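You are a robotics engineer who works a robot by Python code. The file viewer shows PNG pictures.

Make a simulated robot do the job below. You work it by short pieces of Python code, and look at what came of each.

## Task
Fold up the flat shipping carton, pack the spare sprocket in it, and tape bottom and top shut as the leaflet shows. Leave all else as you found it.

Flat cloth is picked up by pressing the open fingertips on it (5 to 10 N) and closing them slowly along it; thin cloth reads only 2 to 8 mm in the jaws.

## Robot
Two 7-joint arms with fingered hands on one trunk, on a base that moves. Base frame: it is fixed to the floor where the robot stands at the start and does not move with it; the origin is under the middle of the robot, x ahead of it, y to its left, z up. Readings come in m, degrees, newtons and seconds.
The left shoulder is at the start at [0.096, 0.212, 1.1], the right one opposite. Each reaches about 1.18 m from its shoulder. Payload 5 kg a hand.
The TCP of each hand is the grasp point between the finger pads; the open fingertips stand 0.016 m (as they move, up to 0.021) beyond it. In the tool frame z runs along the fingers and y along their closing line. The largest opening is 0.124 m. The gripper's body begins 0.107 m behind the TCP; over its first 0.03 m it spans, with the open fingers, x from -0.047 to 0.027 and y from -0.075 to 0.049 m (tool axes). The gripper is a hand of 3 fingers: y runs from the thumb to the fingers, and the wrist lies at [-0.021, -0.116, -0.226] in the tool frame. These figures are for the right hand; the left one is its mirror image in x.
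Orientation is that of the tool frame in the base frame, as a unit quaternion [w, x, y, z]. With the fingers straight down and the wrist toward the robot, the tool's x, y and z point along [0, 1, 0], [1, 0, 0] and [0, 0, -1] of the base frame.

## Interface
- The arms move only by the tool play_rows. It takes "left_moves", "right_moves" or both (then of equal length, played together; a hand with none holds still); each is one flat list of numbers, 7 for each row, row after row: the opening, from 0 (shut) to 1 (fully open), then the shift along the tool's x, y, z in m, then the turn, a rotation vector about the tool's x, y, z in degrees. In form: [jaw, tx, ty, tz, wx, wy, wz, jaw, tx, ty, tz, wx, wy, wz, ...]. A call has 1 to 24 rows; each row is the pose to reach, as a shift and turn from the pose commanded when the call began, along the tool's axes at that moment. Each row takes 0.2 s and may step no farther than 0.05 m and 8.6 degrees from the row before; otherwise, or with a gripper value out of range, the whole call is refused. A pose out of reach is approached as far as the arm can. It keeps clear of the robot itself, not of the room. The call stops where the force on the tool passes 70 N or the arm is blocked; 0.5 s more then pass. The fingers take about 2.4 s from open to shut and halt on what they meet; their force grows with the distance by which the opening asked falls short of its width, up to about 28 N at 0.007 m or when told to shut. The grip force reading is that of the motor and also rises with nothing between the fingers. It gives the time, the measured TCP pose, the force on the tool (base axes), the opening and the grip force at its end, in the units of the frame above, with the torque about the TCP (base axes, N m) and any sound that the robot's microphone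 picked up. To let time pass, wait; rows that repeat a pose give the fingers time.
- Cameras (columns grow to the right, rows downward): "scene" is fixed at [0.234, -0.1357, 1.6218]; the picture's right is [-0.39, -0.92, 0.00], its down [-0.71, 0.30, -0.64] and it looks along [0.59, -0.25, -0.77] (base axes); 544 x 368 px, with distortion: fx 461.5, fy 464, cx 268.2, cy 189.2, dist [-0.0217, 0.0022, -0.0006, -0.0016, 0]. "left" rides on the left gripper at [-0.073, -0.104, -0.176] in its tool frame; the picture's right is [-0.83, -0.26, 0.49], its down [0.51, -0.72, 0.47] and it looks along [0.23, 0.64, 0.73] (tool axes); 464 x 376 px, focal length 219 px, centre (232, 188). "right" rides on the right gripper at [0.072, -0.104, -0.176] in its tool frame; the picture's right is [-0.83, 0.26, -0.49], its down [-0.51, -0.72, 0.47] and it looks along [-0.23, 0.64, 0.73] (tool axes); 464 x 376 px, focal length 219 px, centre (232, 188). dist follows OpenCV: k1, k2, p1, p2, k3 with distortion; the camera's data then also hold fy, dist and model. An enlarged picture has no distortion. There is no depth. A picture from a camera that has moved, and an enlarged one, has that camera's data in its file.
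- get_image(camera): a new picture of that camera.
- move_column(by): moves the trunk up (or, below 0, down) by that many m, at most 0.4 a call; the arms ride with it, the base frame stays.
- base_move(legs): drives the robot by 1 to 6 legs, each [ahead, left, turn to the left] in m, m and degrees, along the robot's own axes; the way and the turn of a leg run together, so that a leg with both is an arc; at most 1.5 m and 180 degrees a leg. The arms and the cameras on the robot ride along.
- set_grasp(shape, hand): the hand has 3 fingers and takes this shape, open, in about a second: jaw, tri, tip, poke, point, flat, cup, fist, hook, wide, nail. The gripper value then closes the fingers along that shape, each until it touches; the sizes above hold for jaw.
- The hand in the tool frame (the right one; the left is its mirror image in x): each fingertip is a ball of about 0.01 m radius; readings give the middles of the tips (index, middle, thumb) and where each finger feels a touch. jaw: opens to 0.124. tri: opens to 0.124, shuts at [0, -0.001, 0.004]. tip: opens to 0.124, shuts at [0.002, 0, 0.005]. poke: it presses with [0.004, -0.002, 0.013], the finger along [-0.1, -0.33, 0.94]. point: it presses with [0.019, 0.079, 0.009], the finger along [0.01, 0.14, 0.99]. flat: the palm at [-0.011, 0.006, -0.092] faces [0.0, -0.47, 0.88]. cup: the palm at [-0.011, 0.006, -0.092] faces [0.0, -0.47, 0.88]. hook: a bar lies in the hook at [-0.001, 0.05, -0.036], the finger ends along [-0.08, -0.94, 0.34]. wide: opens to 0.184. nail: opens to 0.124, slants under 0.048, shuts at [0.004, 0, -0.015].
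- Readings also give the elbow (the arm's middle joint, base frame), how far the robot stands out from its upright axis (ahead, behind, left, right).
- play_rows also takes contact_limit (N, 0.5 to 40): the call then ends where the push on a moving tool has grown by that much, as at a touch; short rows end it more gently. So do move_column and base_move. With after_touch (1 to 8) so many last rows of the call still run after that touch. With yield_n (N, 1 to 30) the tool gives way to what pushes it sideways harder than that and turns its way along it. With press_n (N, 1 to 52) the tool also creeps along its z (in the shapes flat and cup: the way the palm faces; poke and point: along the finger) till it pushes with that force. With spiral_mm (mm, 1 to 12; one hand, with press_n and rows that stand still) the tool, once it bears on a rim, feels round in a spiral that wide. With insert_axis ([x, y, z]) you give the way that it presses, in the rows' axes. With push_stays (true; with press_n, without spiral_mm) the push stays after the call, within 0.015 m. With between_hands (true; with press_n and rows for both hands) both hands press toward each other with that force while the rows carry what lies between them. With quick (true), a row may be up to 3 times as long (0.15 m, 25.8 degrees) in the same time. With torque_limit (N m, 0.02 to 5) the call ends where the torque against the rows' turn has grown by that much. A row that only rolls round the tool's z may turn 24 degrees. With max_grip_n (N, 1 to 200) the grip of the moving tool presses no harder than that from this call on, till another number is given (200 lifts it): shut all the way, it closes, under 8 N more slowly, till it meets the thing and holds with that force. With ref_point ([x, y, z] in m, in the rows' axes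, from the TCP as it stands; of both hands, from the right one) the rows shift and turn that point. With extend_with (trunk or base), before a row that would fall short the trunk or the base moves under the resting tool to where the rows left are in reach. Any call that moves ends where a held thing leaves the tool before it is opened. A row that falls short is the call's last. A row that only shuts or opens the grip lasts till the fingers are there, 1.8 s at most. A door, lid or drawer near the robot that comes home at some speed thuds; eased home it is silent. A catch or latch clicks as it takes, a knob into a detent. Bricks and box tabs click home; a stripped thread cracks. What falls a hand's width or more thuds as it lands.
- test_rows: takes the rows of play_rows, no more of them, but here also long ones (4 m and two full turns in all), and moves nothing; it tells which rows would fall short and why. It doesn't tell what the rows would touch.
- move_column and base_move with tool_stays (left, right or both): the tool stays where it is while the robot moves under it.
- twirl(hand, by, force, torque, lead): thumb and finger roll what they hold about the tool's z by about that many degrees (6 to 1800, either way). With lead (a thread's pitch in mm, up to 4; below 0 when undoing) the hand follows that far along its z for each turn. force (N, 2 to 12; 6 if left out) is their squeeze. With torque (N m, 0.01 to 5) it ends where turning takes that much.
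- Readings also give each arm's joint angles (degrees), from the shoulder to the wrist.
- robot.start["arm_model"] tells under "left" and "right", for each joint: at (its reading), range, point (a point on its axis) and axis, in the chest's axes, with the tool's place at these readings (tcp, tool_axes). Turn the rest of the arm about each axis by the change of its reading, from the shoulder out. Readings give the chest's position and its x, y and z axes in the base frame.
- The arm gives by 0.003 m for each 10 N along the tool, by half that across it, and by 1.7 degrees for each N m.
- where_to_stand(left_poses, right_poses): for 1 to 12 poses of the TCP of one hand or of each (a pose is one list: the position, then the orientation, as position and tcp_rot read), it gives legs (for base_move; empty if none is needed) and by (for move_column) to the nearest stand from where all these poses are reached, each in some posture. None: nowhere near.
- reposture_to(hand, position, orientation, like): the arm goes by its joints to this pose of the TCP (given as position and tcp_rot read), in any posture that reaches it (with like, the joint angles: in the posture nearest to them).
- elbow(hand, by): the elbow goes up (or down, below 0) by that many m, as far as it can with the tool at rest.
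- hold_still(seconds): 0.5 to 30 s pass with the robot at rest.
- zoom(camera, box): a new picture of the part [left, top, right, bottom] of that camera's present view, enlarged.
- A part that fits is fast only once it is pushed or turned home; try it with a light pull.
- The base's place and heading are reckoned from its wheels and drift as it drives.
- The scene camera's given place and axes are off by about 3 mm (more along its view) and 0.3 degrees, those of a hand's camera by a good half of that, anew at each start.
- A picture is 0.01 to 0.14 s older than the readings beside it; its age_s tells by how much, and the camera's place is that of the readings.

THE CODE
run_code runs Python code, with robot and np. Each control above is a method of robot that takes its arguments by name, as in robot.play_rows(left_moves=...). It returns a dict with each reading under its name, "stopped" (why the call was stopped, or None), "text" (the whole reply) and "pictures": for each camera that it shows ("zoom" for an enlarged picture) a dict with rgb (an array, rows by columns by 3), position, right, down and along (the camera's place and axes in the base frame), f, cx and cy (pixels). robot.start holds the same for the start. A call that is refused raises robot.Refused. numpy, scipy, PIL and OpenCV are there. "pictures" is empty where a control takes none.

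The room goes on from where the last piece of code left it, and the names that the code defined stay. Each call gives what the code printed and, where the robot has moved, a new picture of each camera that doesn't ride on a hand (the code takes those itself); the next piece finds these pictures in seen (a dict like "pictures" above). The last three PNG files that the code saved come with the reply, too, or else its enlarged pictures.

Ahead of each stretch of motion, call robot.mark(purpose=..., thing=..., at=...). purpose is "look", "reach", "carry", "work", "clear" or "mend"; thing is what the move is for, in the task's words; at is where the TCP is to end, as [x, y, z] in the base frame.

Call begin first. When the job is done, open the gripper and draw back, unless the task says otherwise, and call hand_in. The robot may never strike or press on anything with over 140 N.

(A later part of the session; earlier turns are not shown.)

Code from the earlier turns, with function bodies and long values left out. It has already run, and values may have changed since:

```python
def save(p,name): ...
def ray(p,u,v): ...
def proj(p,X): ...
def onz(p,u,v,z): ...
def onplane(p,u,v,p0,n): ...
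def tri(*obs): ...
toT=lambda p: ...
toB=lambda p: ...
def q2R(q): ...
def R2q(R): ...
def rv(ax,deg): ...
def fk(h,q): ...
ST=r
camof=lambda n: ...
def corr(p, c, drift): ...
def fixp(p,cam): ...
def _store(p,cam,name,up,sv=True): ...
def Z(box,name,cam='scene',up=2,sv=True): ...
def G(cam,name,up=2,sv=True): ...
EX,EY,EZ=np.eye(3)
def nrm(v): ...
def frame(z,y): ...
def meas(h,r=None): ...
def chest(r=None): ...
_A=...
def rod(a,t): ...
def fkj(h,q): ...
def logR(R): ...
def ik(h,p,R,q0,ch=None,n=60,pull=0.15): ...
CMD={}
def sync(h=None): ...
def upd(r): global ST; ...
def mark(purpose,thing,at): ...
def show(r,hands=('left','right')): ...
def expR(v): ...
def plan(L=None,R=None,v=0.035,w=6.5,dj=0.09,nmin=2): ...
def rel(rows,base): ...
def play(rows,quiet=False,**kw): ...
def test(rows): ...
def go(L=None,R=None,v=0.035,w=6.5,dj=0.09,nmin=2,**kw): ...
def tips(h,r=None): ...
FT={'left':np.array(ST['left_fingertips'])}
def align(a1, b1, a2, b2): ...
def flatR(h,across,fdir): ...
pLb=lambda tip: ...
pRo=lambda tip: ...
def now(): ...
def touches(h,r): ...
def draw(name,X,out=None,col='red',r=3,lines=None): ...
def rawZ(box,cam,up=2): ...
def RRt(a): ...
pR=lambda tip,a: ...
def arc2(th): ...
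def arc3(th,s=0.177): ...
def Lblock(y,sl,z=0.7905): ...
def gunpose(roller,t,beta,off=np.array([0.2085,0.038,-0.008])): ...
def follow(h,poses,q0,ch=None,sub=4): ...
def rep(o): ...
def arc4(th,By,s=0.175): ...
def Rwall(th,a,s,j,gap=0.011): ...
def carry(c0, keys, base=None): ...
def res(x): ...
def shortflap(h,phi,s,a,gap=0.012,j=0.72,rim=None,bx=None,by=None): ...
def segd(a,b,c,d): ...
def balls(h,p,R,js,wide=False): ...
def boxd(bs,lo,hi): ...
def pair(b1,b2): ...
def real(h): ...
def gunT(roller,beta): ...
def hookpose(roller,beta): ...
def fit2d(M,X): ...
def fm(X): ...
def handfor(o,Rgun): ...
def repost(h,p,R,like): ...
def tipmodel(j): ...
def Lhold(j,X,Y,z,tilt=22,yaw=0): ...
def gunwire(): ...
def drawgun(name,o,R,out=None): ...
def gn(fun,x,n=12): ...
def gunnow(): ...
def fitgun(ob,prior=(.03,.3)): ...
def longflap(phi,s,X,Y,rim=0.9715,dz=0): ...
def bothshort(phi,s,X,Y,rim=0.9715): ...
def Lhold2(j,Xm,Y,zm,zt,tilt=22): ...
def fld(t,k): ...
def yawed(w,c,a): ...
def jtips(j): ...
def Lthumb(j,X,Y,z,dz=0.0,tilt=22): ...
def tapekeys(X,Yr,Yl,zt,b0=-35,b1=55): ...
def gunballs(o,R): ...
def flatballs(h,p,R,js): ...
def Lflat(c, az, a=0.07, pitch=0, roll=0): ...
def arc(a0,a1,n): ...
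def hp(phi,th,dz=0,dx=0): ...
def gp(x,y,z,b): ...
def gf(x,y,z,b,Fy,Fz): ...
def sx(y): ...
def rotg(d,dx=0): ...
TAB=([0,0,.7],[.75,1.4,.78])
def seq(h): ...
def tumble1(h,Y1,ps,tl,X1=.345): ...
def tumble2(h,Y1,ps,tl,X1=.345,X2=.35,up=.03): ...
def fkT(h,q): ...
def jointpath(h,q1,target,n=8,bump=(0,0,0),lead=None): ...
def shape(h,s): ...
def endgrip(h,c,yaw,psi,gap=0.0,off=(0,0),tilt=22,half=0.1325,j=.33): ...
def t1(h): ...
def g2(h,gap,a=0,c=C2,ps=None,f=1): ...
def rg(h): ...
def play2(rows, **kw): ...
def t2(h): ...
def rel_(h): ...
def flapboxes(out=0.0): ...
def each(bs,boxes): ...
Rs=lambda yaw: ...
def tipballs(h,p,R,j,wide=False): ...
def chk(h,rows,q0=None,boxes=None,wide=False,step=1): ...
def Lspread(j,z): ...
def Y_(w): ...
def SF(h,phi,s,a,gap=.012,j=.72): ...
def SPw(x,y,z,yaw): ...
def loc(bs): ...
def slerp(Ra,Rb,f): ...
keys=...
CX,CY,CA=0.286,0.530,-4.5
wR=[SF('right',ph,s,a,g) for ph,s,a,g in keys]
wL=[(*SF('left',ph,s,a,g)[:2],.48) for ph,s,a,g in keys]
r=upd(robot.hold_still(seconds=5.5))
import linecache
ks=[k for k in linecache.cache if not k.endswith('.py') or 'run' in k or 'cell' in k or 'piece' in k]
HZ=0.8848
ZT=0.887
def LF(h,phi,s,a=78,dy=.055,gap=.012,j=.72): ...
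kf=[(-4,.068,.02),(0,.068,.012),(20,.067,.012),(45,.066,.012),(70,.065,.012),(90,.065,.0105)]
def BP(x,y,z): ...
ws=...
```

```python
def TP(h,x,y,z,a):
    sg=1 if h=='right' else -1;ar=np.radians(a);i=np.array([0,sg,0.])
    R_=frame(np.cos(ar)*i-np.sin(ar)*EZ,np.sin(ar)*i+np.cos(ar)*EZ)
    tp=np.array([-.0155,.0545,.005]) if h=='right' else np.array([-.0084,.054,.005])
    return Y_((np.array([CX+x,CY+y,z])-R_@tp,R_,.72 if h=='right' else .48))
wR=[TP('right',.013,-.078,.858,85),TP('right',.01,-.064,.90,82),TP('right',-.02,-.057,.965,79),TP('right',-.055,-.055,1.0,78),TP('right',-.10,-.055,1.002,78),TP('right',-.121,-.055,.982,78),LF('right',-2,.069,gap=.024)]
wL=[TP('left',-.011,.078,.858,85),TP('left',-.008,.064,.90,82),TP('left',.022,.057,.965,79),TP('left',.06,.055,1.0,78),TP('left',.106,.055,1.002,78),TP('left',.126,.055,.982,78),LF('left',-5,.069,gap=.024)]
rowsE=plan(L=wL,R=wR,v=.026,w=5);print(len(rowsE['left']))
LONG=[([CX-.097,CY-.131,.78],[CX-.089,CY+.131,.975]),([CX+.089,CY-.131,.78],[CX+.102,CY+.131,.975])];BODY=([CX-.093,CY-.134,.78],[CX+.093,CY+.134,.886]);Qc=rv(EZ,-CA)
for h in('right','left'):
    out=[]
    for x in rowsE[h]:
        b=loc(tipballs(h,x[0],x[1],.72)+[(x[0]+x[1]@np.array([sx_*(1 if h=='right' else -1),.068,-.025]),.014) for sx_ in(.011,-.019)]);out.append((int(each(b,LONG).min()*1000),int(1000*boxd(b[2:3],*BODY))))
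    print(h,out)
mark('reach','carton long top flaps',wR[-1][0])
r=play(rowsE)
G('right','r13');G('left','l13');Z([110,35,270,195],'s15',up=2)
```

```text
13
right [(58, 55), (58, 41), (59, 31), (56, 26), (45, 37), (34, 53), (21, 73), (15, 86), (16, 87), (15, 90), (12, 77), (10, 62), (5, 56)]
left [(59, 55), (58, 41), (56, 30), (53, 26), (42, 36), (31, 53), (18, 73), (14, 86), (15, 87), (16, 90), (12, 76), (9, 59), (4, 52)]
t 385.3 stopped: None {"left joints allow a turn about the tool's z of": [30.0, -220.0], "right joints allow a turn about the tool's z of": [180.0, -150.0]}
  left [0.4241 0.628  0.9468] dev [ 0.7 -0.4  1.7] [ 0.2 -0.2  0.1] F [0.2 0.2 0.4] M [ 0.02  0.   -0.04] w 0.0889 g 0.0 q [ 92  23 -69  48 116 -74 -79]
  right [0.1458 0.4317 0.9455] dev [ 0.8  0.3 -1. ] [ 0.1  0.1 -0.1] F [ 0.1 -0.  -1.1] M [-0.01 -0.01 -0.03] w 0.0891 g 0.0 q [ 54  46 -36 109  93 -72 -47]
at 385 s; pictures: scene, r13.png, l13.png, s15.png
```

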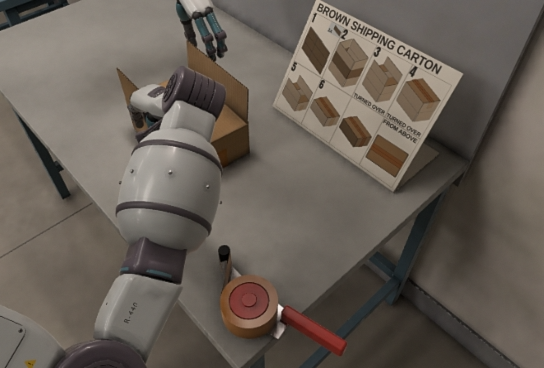

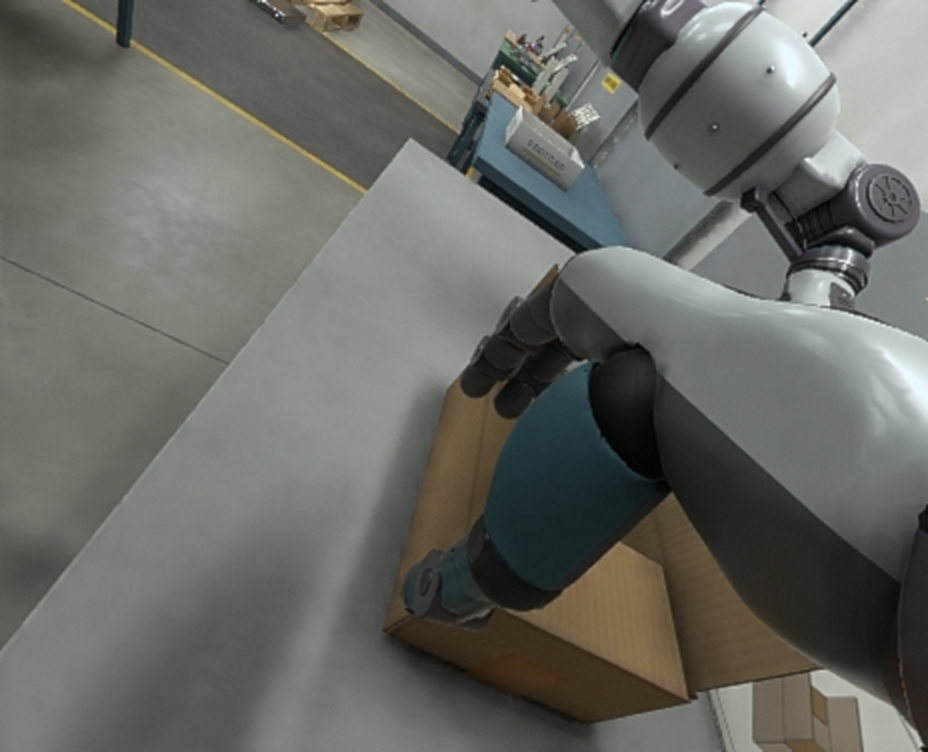

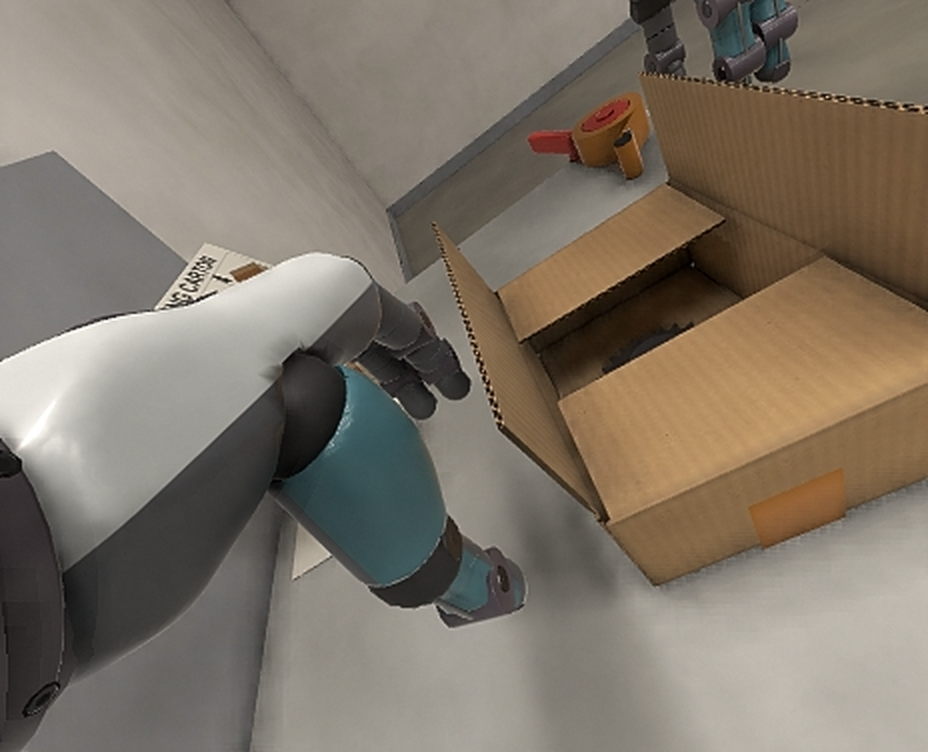

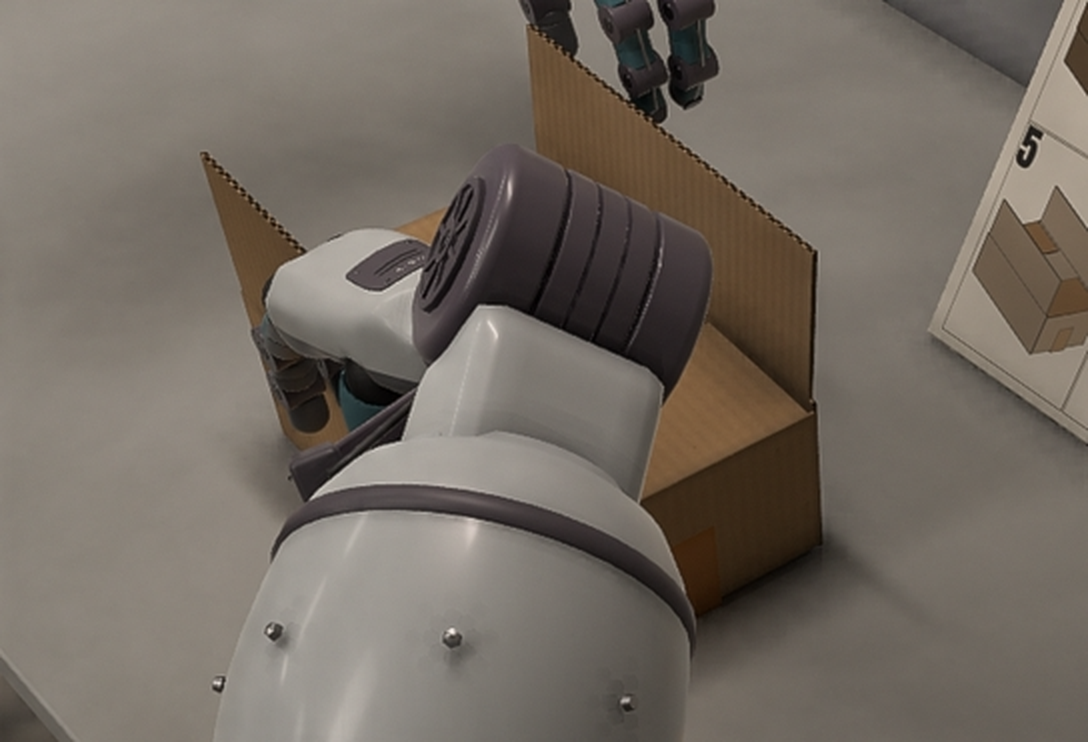

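```python
def bf(X): return (rv(EZ,-CA)@(np.array(X)-[CX,CY,0])).round(4)
X_,e_=tri(('l13',522,342),('r13',660,563),('s15',708,323));print('right free far',bf(X_),e_)
X_,e_=tri(('l13',499,293),('r13',686,700),('s15',810,411));print('right hinge far',bf(X_),e_)
nX=rv(EZ,CA)@EX
for nm,uv,x in[('left free near',(824,256),-.087),('left free far',(560,402),.087),('left hinge far',(606,521),.087),('right free near',(724,220),-.087),('right hinge near',(668,184),-.087),('right free far',(522,342),.087)]:
    print(nm,bf(onplane('l13',*uv,BP(x,0,0),nX)))
for nm,uv,y in[('left free near',(824,256),.044),('left free far',(560,402),.044),('right free near',(724,220),-.044)]:
    print(nm,bf(onplane('l13',*uv,BP(0,y,0),rv(EZ,CA)@EY)))
print('far flap top right',bf(tri(('l13',433,223),('s15',818,251))[0]),'top left',bf(tri(('l13',498,424),('s15',528,26))[0]))
```

```text
right free far [ 0.0877 -0.0403  0.8811] [0.0017 0.0015 0.0002]
right hinge far [ 0.089  -0.1314  0.8795] [0.0008 0.0023 0.0019]
left free near [-0.087   0.0444  0.8869]
left free far [0.087  0.0024 0.8443]
left hinge far [0.087  0.1329 0.8904]
right free near [-0.087  -0.0526  0.8721]
right hinge near [-0.087  -0.1319  0.8789]
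right free far [ 0.087  -0.023   0.8955]
left free near [-0.0873  0.044   0.8865]
left free far [0.082  0.044  0.8876]
right free near [-0.0828 -0.044   0.8787]
far flap top right [ 0.1013 -0.1271  0.9749] top left [0.095  0.1251 0.9768]
at 385 s; pictures: none, as the robot has not moved
```

```python
Z([320,70,464,190],'l14',cam='left',up=2);Z([230,120,350,280],'l15',cam='left',up=2)
```

```text
at 385 s; pictures: l14.png, l15.png
```

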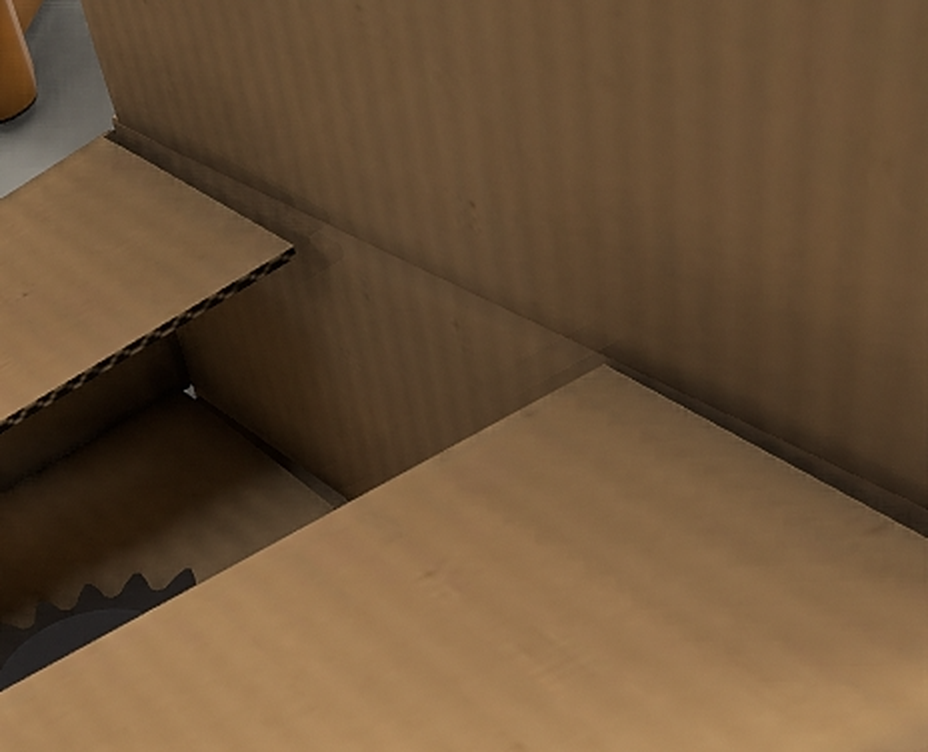

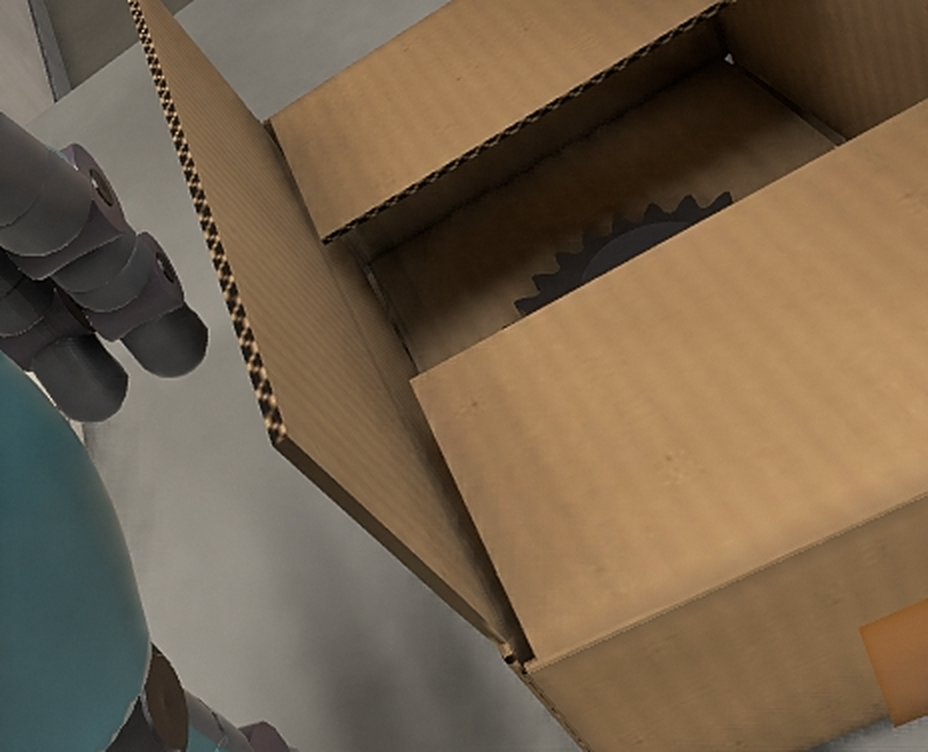

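```python
kf=[(0,.069,.012),(15,.068,.011),(30,.067,.0105),(50,.066,.0105),(70,.065,.0105),(82,.065,.0105),(90,.065,.0105)]
wR=[LF('right',ph,s,gap=g) for ph,s,g in kf];wL=[LF('left',ph,s,gap=g) for ph,s,g in kf]
mark('work','carton long top flaps',wR[-1][0])
r=go(L=wL,R=wR,v=.008,contact_limit=14)
for h in('left','right'): print(h,[bf(t) for t in tips(h)],[None if t is None else bf(t) for t in touches(h,r)])
G('right','r16');G('left','l16');Z([110,35,270,195],'s16',up=2)
```

```text
t 390.9 stopped: None {'left_touch': [[-0.0152, 0.0573, 0.0151], [0.0106, 0.0541, 0.0163], None], 'right_touch': [None, [-0.0222, 0.0547, 0.0158], None], "left joints allow a turn about the tool's z of": [110.0, -220.0], "right joints allow a turn about the tool's z of": [140.0, -130.0]}
  left [0.3311 0.6345 0.8914] dev [ 2.3 -1.3  2.4] [-0.5 -0.1  0.2] F [ 1.3 -1.2  5.4] M [-0.28  0.08  0.04] w 0.0876 g 0.1 q [ 84  34 -70  70 114 -65 -72]
  right [0.2373 0.4244 0.8907] dev [1.3 0.1 1.8] [ 0.4 -0.1  0.3] F [-1.5  0.8  4.1] M [ 0.22 -0.09  0.06] w 0.0891 g 0.0 q [ 59  38 -38  91  93 -74 -59]
left [array([0.0284, 0.0541, 0.8981]), array([0.0515, 0.0539, 0.8979]), array([0.0369, 0.1611, 0.8765])] [array([0.0218, 0.0485, 0.889 ]), array([0.0476, 0.0514, 0.8872]), None]
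right [array([-0.0487, -0.0554,  0.8973]), array([-0.0249, -0.0549,  0.8973]), array([-0.0383, -0.1622,  0.8754])] [None, array([-0.0184, -0.0522,  0.8871]), None]
at 391 s; pictures: scene, r16.png, l16.png, s16.png
```

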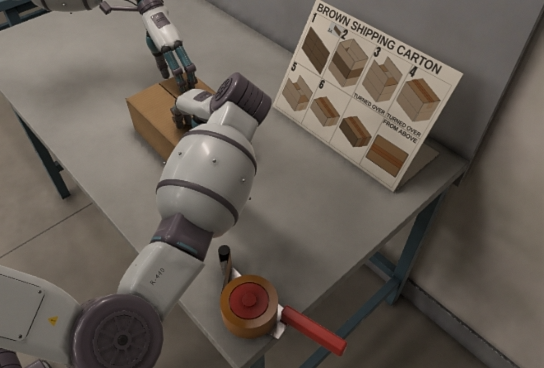

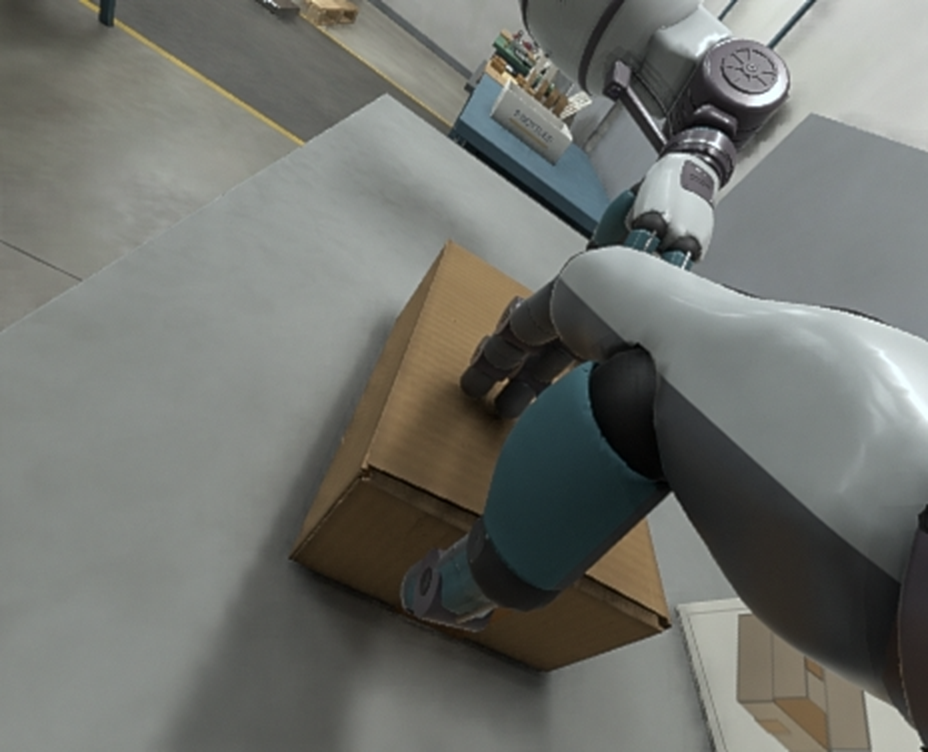

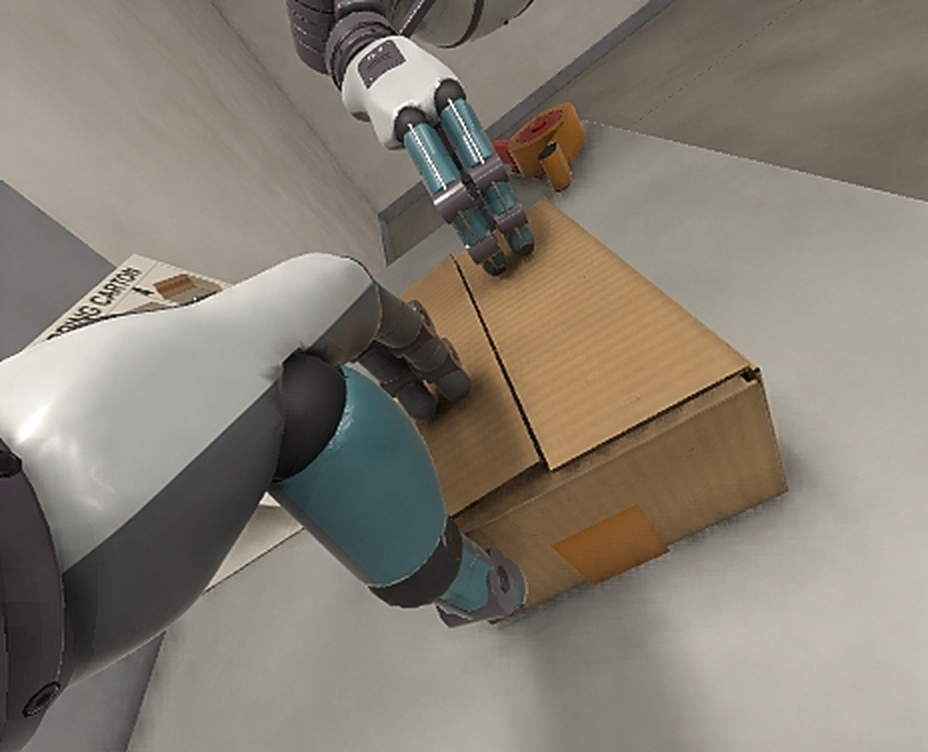

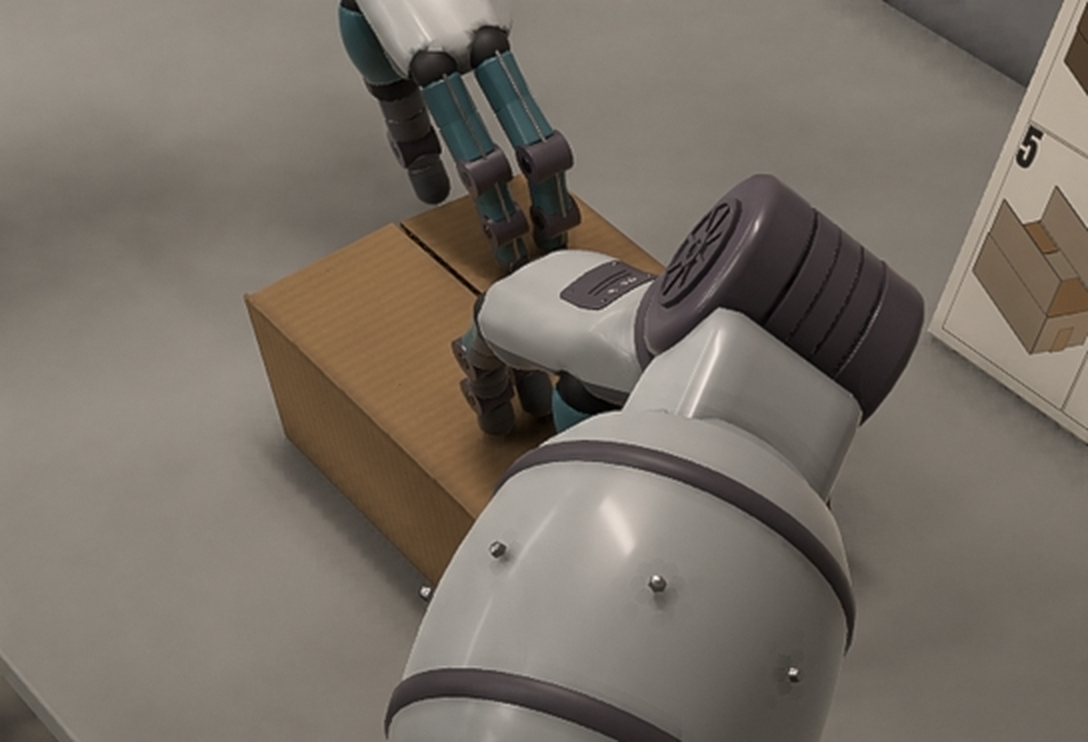

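```python
sm=[bf(onz('l16',u,v,.888)) for u,v in((545,464),(455,257))]+[bf(onz('s16',401,226,.889)),bf(onz('s16',478,293,.889))];print(sm)
xs=np.mean([s[0] for s in sm]);print(xs)
wr=TP('right',xs+.0115,-.06,.8935,78);wl=LF('left',90,.065,gap=.008)
mark('work','carton long top flaps',wr[0])
r=go(L=[wl,wl],R=[TP('right',-.016,-.056,.8955,78),wr],v=.007)
for h in('left','right'): print(h,[bf(t) for t in tips(h)],[None if t is None else bf(t) for t in touches(h,r)])
Z([190,80,310,200],'l17',cam='left',up=2)
```

```text
[array([-0.0014,  0.1249,  0.888 ]), array([ 0.0094, -0.1248,  0.888 ]), array([-0.0035,  0.1251,  0.889 ]), array([0.    , 0.0482, 0.889 ])]
0.0011250000000000001
t 393.0 stopped: None {'left_touch': [None, [0.0096, 0.0549, 0.0156], None], 'right_touch': [None, [-0.0168, 0.0554, 0.0151], None], "left joints allow a turn about the tool's z of": [110.0, -220.0], "right joints allow a turn about the tool's z of": [150.0, -130.0]}
  left [0.3293 0.6358 0.8894] dev [ 0.5 -0.1  2.9] [-0.3 -0.3  0.3] F [ 2.1 -0.4  4.5] M [-0.28 -0.03  0.12] w 0.0887 g 0.1 q [ 83  34 -70  70 114 -65 -72]
  right [0.2728 0.4163 0.8887] dev [-1.4  0.1  1.6] [0.5 0.2 0.9] F [-7.  -1.4  4.9] M [ 0.25 -0.04  0.39] w 0.0886 g 0.1 q [ 62  36 -39  83  94 -76 -63]
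left [array([0.0272, 0.0553, 0.896 ]), array([0.0514, 0.0544, 0.8966]), array([0.035 , 0.1622, 0.8747])] [None, array([0.0449, 0.0519, 0.8859]), None]
right [array([-0.0132, -0.0608,  0.8954]), array([ 0.0095, -0.0607,  0.8971]), array([-0.0019, -0.1674,  0.8734])] [None, array([ 0.0117, -0.0568,  0.8859]), None]
at 393 s; pictures: scene, l17.png
```

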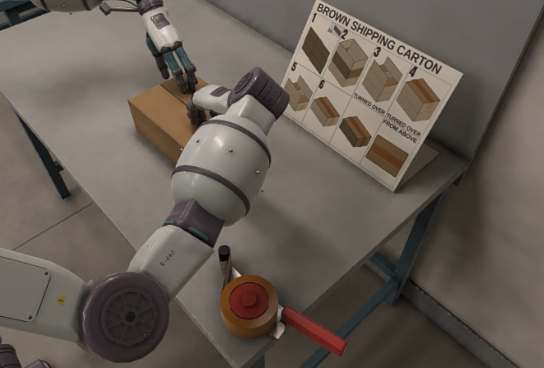

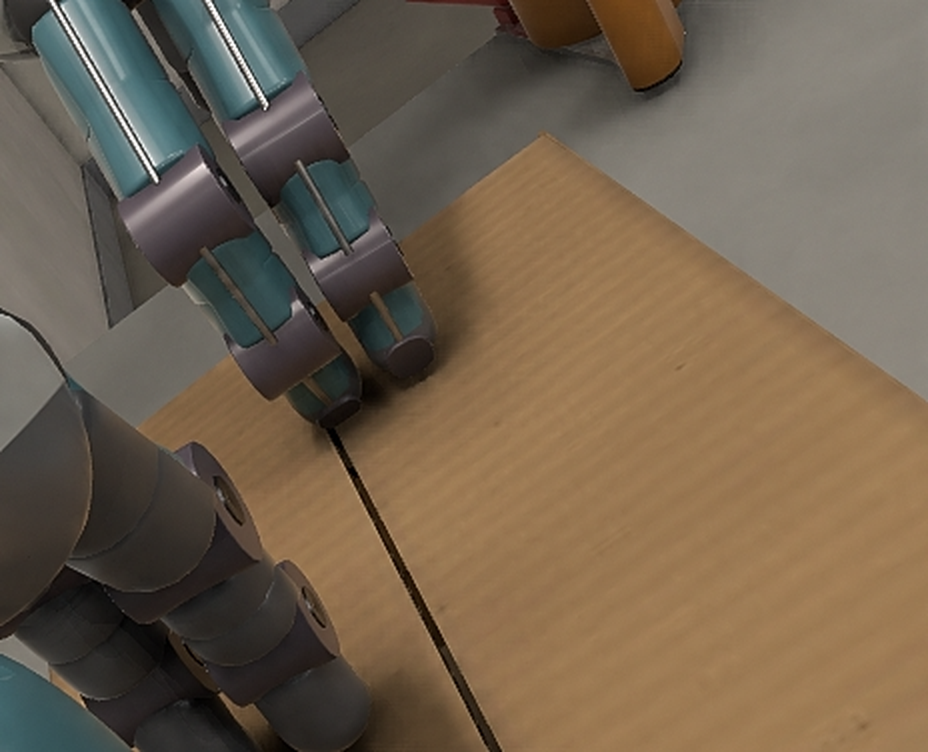

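```python
G('left','l18');G('right','r18');Z([110,55,240,185],'s18',up=2)
```

```text
at 393 s; pictures: l18.png, r18.png, s18.png
```

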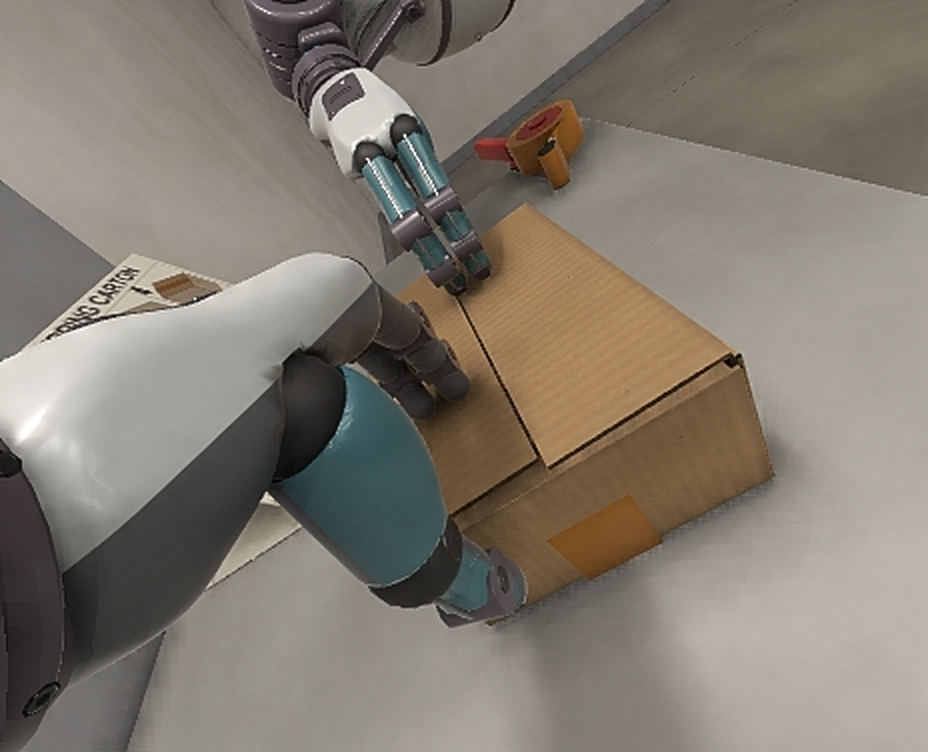

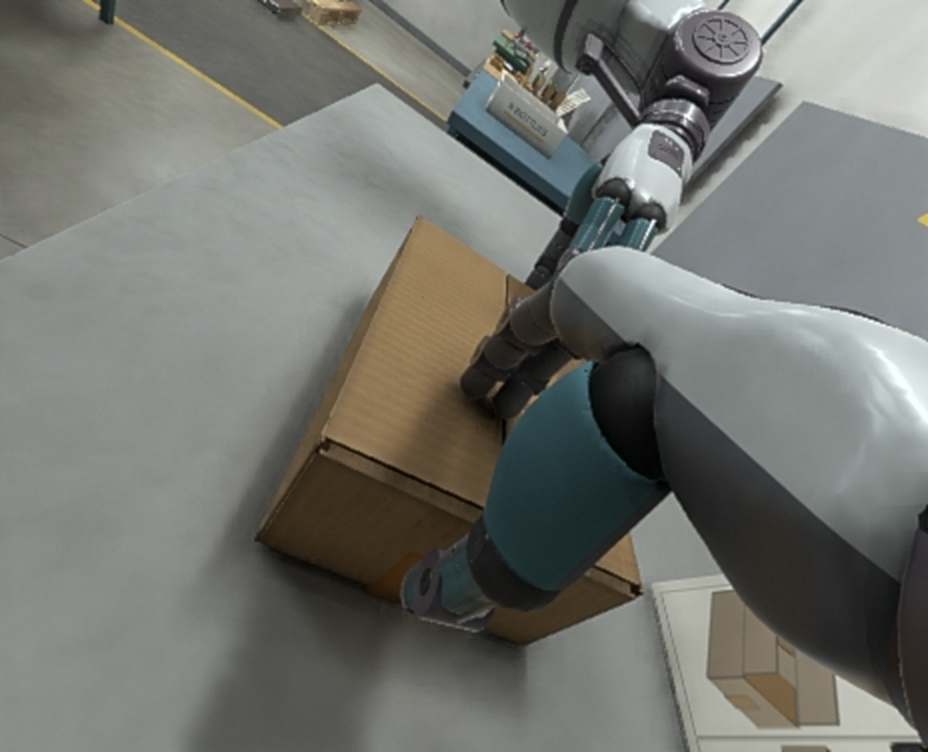

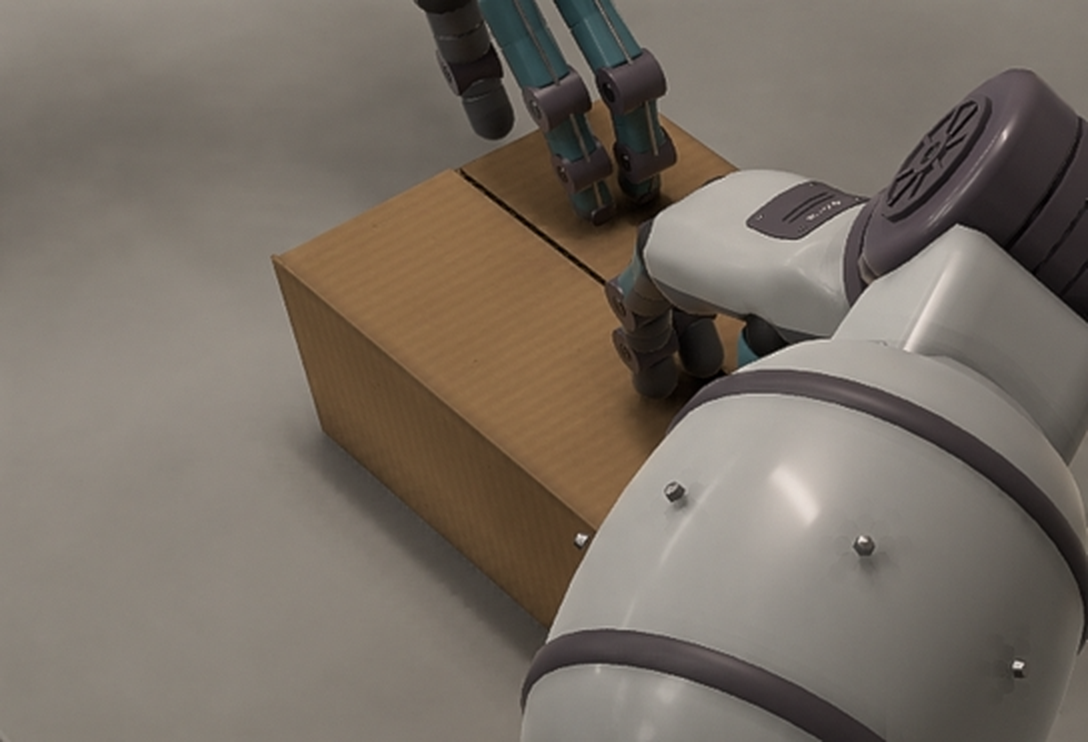

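```python
S_=[onz('l18',545,462,.887),onz('l18',459,297,.887),onz('r18',508,276,.887),onz('r18',503,432,.887),onz('s18',459,171,.887),onz('s18',604,283,.887)];print(np.round(S_,4))
print('tips R',tips('right').round(4),'L',tips('left').round(4))
print('nearL',tri(('l18',739,354),('r18',420,216),('s18',276,257)),'nearR',tri(('l18',526,203),('r18',324,436)),'seamL',tri(('l18',551,467),('r18',506,275),('s18',455,169)))
print('farR',onz('r18',639,588,.885),'bottoms',onz('l18',774,474,.782),onz('l18',490,623,.782),onz('r18',255,540,.782),onz('r18',522,644,.782))
Z([235,190,275,230],'r19',cam='right',up=2);Z([212,128,252,168],'l19',cam='left',up=2)
```

```text
[[0.2935 0.6557 0.887 ]
 [0.2973 0.4764 0.887 ]
 [0.2925 0.6408 0.887 ]
 [0.294  0.4522 0.887 ]
 [0.2921 0.6513 0.887 ]
 [0.294  0.5435 0.887 ]]
tips R [[0.2681 0.4705 0.8954]
 [0.2908 0.4687 0.8971]
 [0.2709 0.3633 0.8734]] L [[0.3174 0.583  0.896 ]
 [0.3415 0.5802 0.8966]
 [0.3336 0.689  0.8747]]
nearL (array([0.2017, 0.6575, 0.8832]), array([0.0008, 0.0011, 0.0014])) nearR (array([0.207 , 0.4   , 0.8845]), array([0.001, 0.001])) seamL (array([0.2936, 0.6564, 0.8823]), array([0.0009, 0.0021, 0.002 ]))
farR [0.3848 0.3955 0.885 ] bottoms [0.2019 0.6574 0.782 ] [0.3876 0.6548 0.782 ] [0.2049 0.397  0.782 ] [0.3868 0.3939 0.782 ]
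at 393 s; pictures: r19.png, l19.png
```

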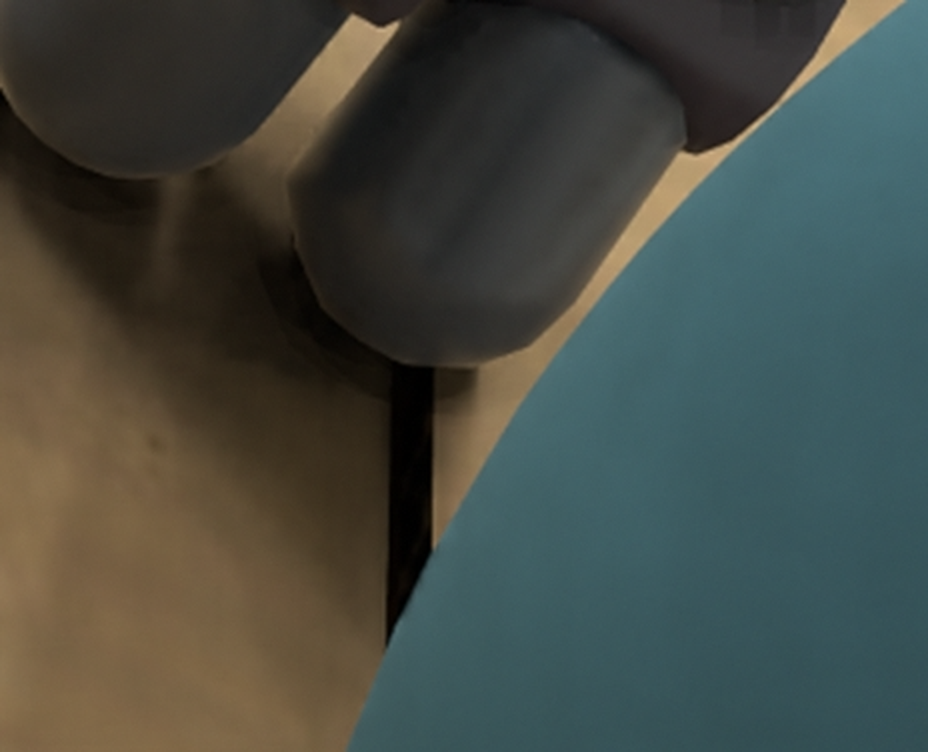

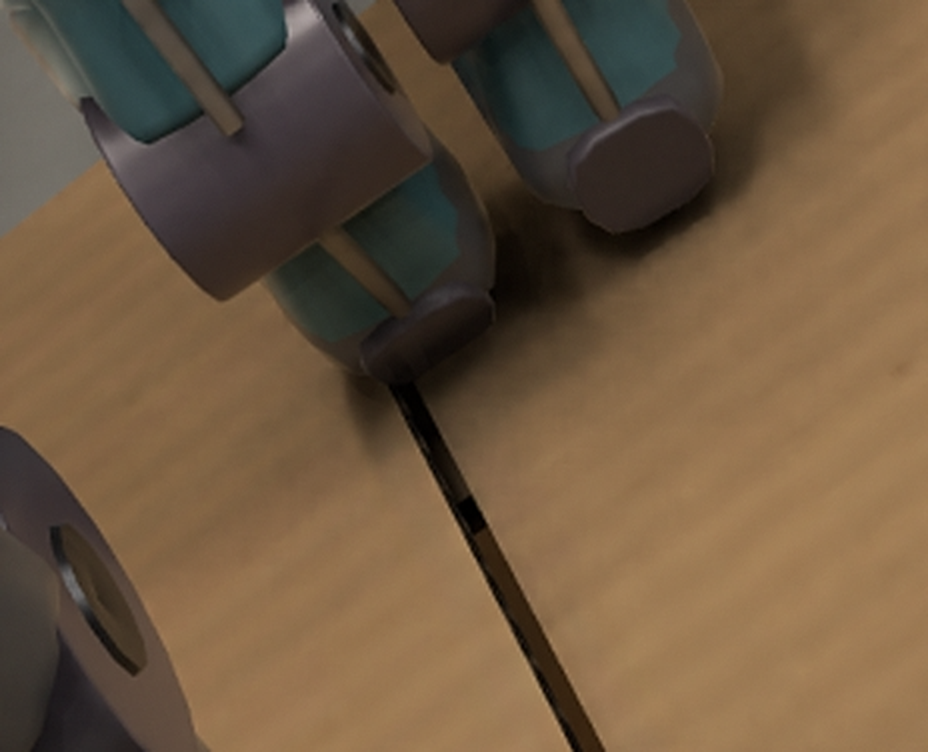

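```python
pl,Rl=CMD['left'];pr,Rr=CMD['right'];tm=tips('right')[:2].mean(0)
def rollR(d,dx,dz): Q=rv(EY,d);return (tm+Q@(pr-tm)+[dx,0,dz],Q@Rr,.72)
r=go(L=[(pl+[0,0,-.0045],Rl,.48),(pl+[0,0,-.0045],Rl,.48),(pl+[0,0,-.0045],Rl,.48)],R=[rollR(-4,-.002,.0005),rollR(-4,.011,.0005),rollR(1,.017,-.001)],v=.005,w=2.5)
for h in('left','right'): print(h,tips(h).round(4).tolist(),touches(h,r))
Z([235,190,275,230],'r19',cam='right',up=2);Z([200,120,260,180],'l19',cam='left',up=2);G('left','l18')
```

```text
t 395.1 stopped: None {'left_touch': [None, [0.0126, 0.0538, 0.0165], None], 'right_touch': [None, [-0.0193, 0.0528, 0.0156], None], "left joints allow a turn about the tool's z of": [110.0, -220.0], "right joints allow a turn about the tool's z of": [150.0, -120.0]}
  left [0.33   0.6349 0.8876] dev [ 1.2 -0.9  5.6] [-0.9 -0.6  0.7] F [2.9 0.6 8.8] M [-0.53 -0.1   0.21] w 0.0887 g 0.0 q [ 83  34 -70  70 114 -64 -73]
  right [0.2891 0.4161 0.8877] dev [-1.9 -0.1  1.5] [0.3 0.1 1. ] F [-8.5 -3.4  5.2] M [ 0.26 -0.04  0.38] w 0.0885 g 0.0 q [ 64  34 -39  79  94 -78 -64]
left [[0.3184, 0.5821, 0.8947], [0.3407, 0.5803, 0.8945], [0.334, 0.688, 0.8724]] [None, [0.3389, 0.578, 0.8837], None]
right [[0.2844, 0.4703, 0.8943], [0.3071, 0.4686, 0.8956], [0.2872, 0.363, 0.8726]] [None, [0.3116, 0.4698, 0.8832], None]
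at 395 s; pictures: scene, r19.png, l19.png, l18.png
```

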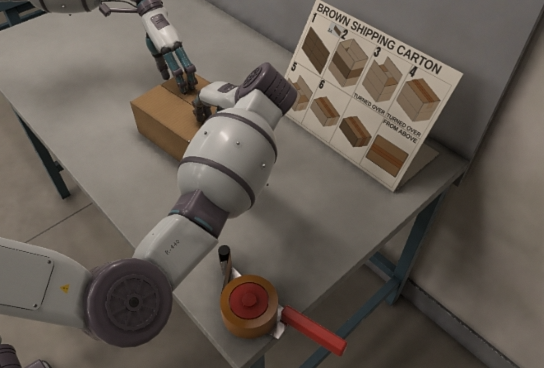

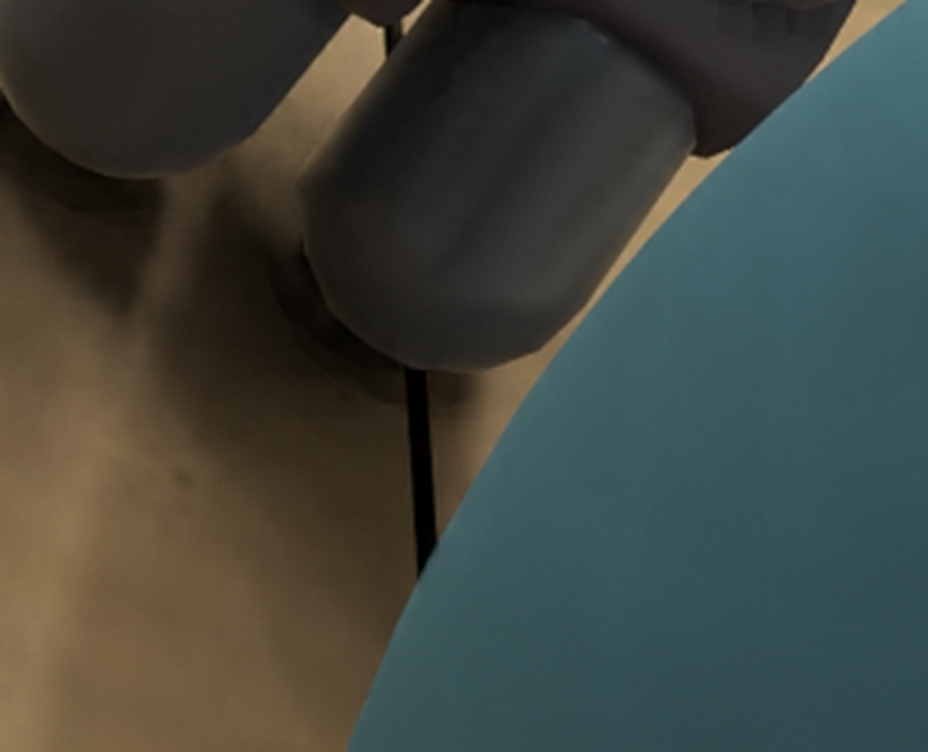

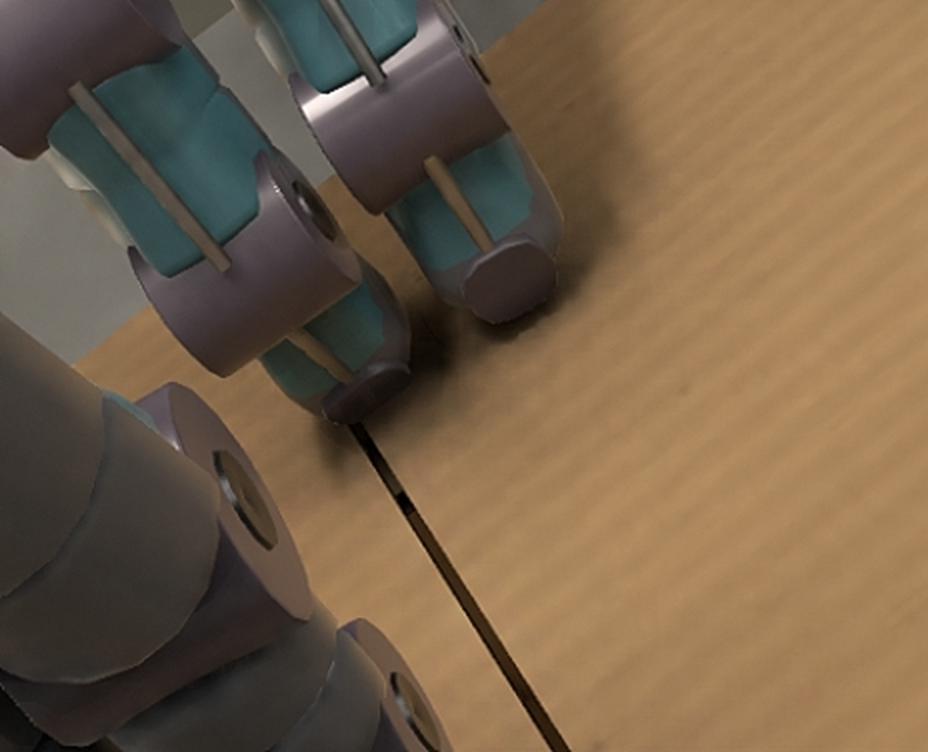

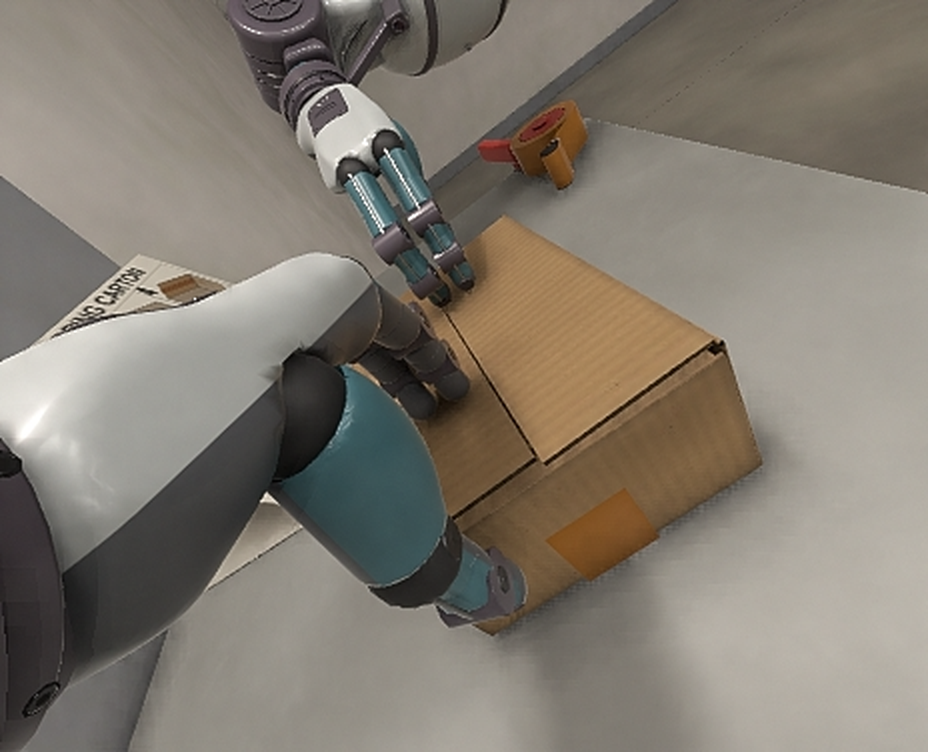

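```python
pr,Rr=CMD['right'];ti=tips('right')[0]
def rollR(d,dx,dz): Q=rv(EY,d);return (ti+Q@(pr-ti)+[dx,0,dz],Q@Rr,.72)
mark('mend','carton long top flaps',rollR(0,.012,0)[0])
r=go(R=[rollR(-8,-.003,.0),rollR(-16,-.001,.0),rollR(-16,.0135,.0)],v=.006,w=3.5)
print(tips('right').round(4).tolist(),touches('right',r));show(r,['left'])
Z([235,190,275,230],'r19',cam='right',up=2);Z([200,120,260,180],'l19',cam='left',up=2)
```

```text
t 397.4 stopped: None {'left_touch': [None, [0.012, 0.0543, 0.0159], None], 'right_touch': [[0.014, 0.0602, 0.0152], None, None], "right joints allow a turn about the tool's z of": [200.0, -130.0]}
  right [0.3067 0.4155 0.8895] dev [ 0.3 -0.8  1.2] [0.4 0.5 0.3] F [-1.7  0.7  3.6] M [0.18 0.02 0.07] w 0.0893 g 0.2 q [ 60  36 -37  87  89 -67 -71]
[[0.3002, 0.4707, 0.895], [0.3239, 0.4691, 0.9016], [0.3082, 0.3624, 0.8741]] [[0.2982, 0.4784, 0.8853], None, None]
t 397.4 stopped: None {'left_touch': [None, [0.012, 0.0543, 0.0159], None], 'right_touch': [[0.014, 0.0602, 0.0152], None, None], "right joints allow a turn about the tool's z of": [200.0, -130.0]}
  left [0.3301 0.6351 0.8872] dev [ 1.2 -0.7  5.2] [-0.9 -0.5  0.4] F [1.6 1.1 9. ] M [-0.55 -0.08  0.06] w 0.0887 g 0.0 q [ 83  34 -70  70 114 -65 -73]
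at 397 s; pictures: scene, r19.png, l19.png
```

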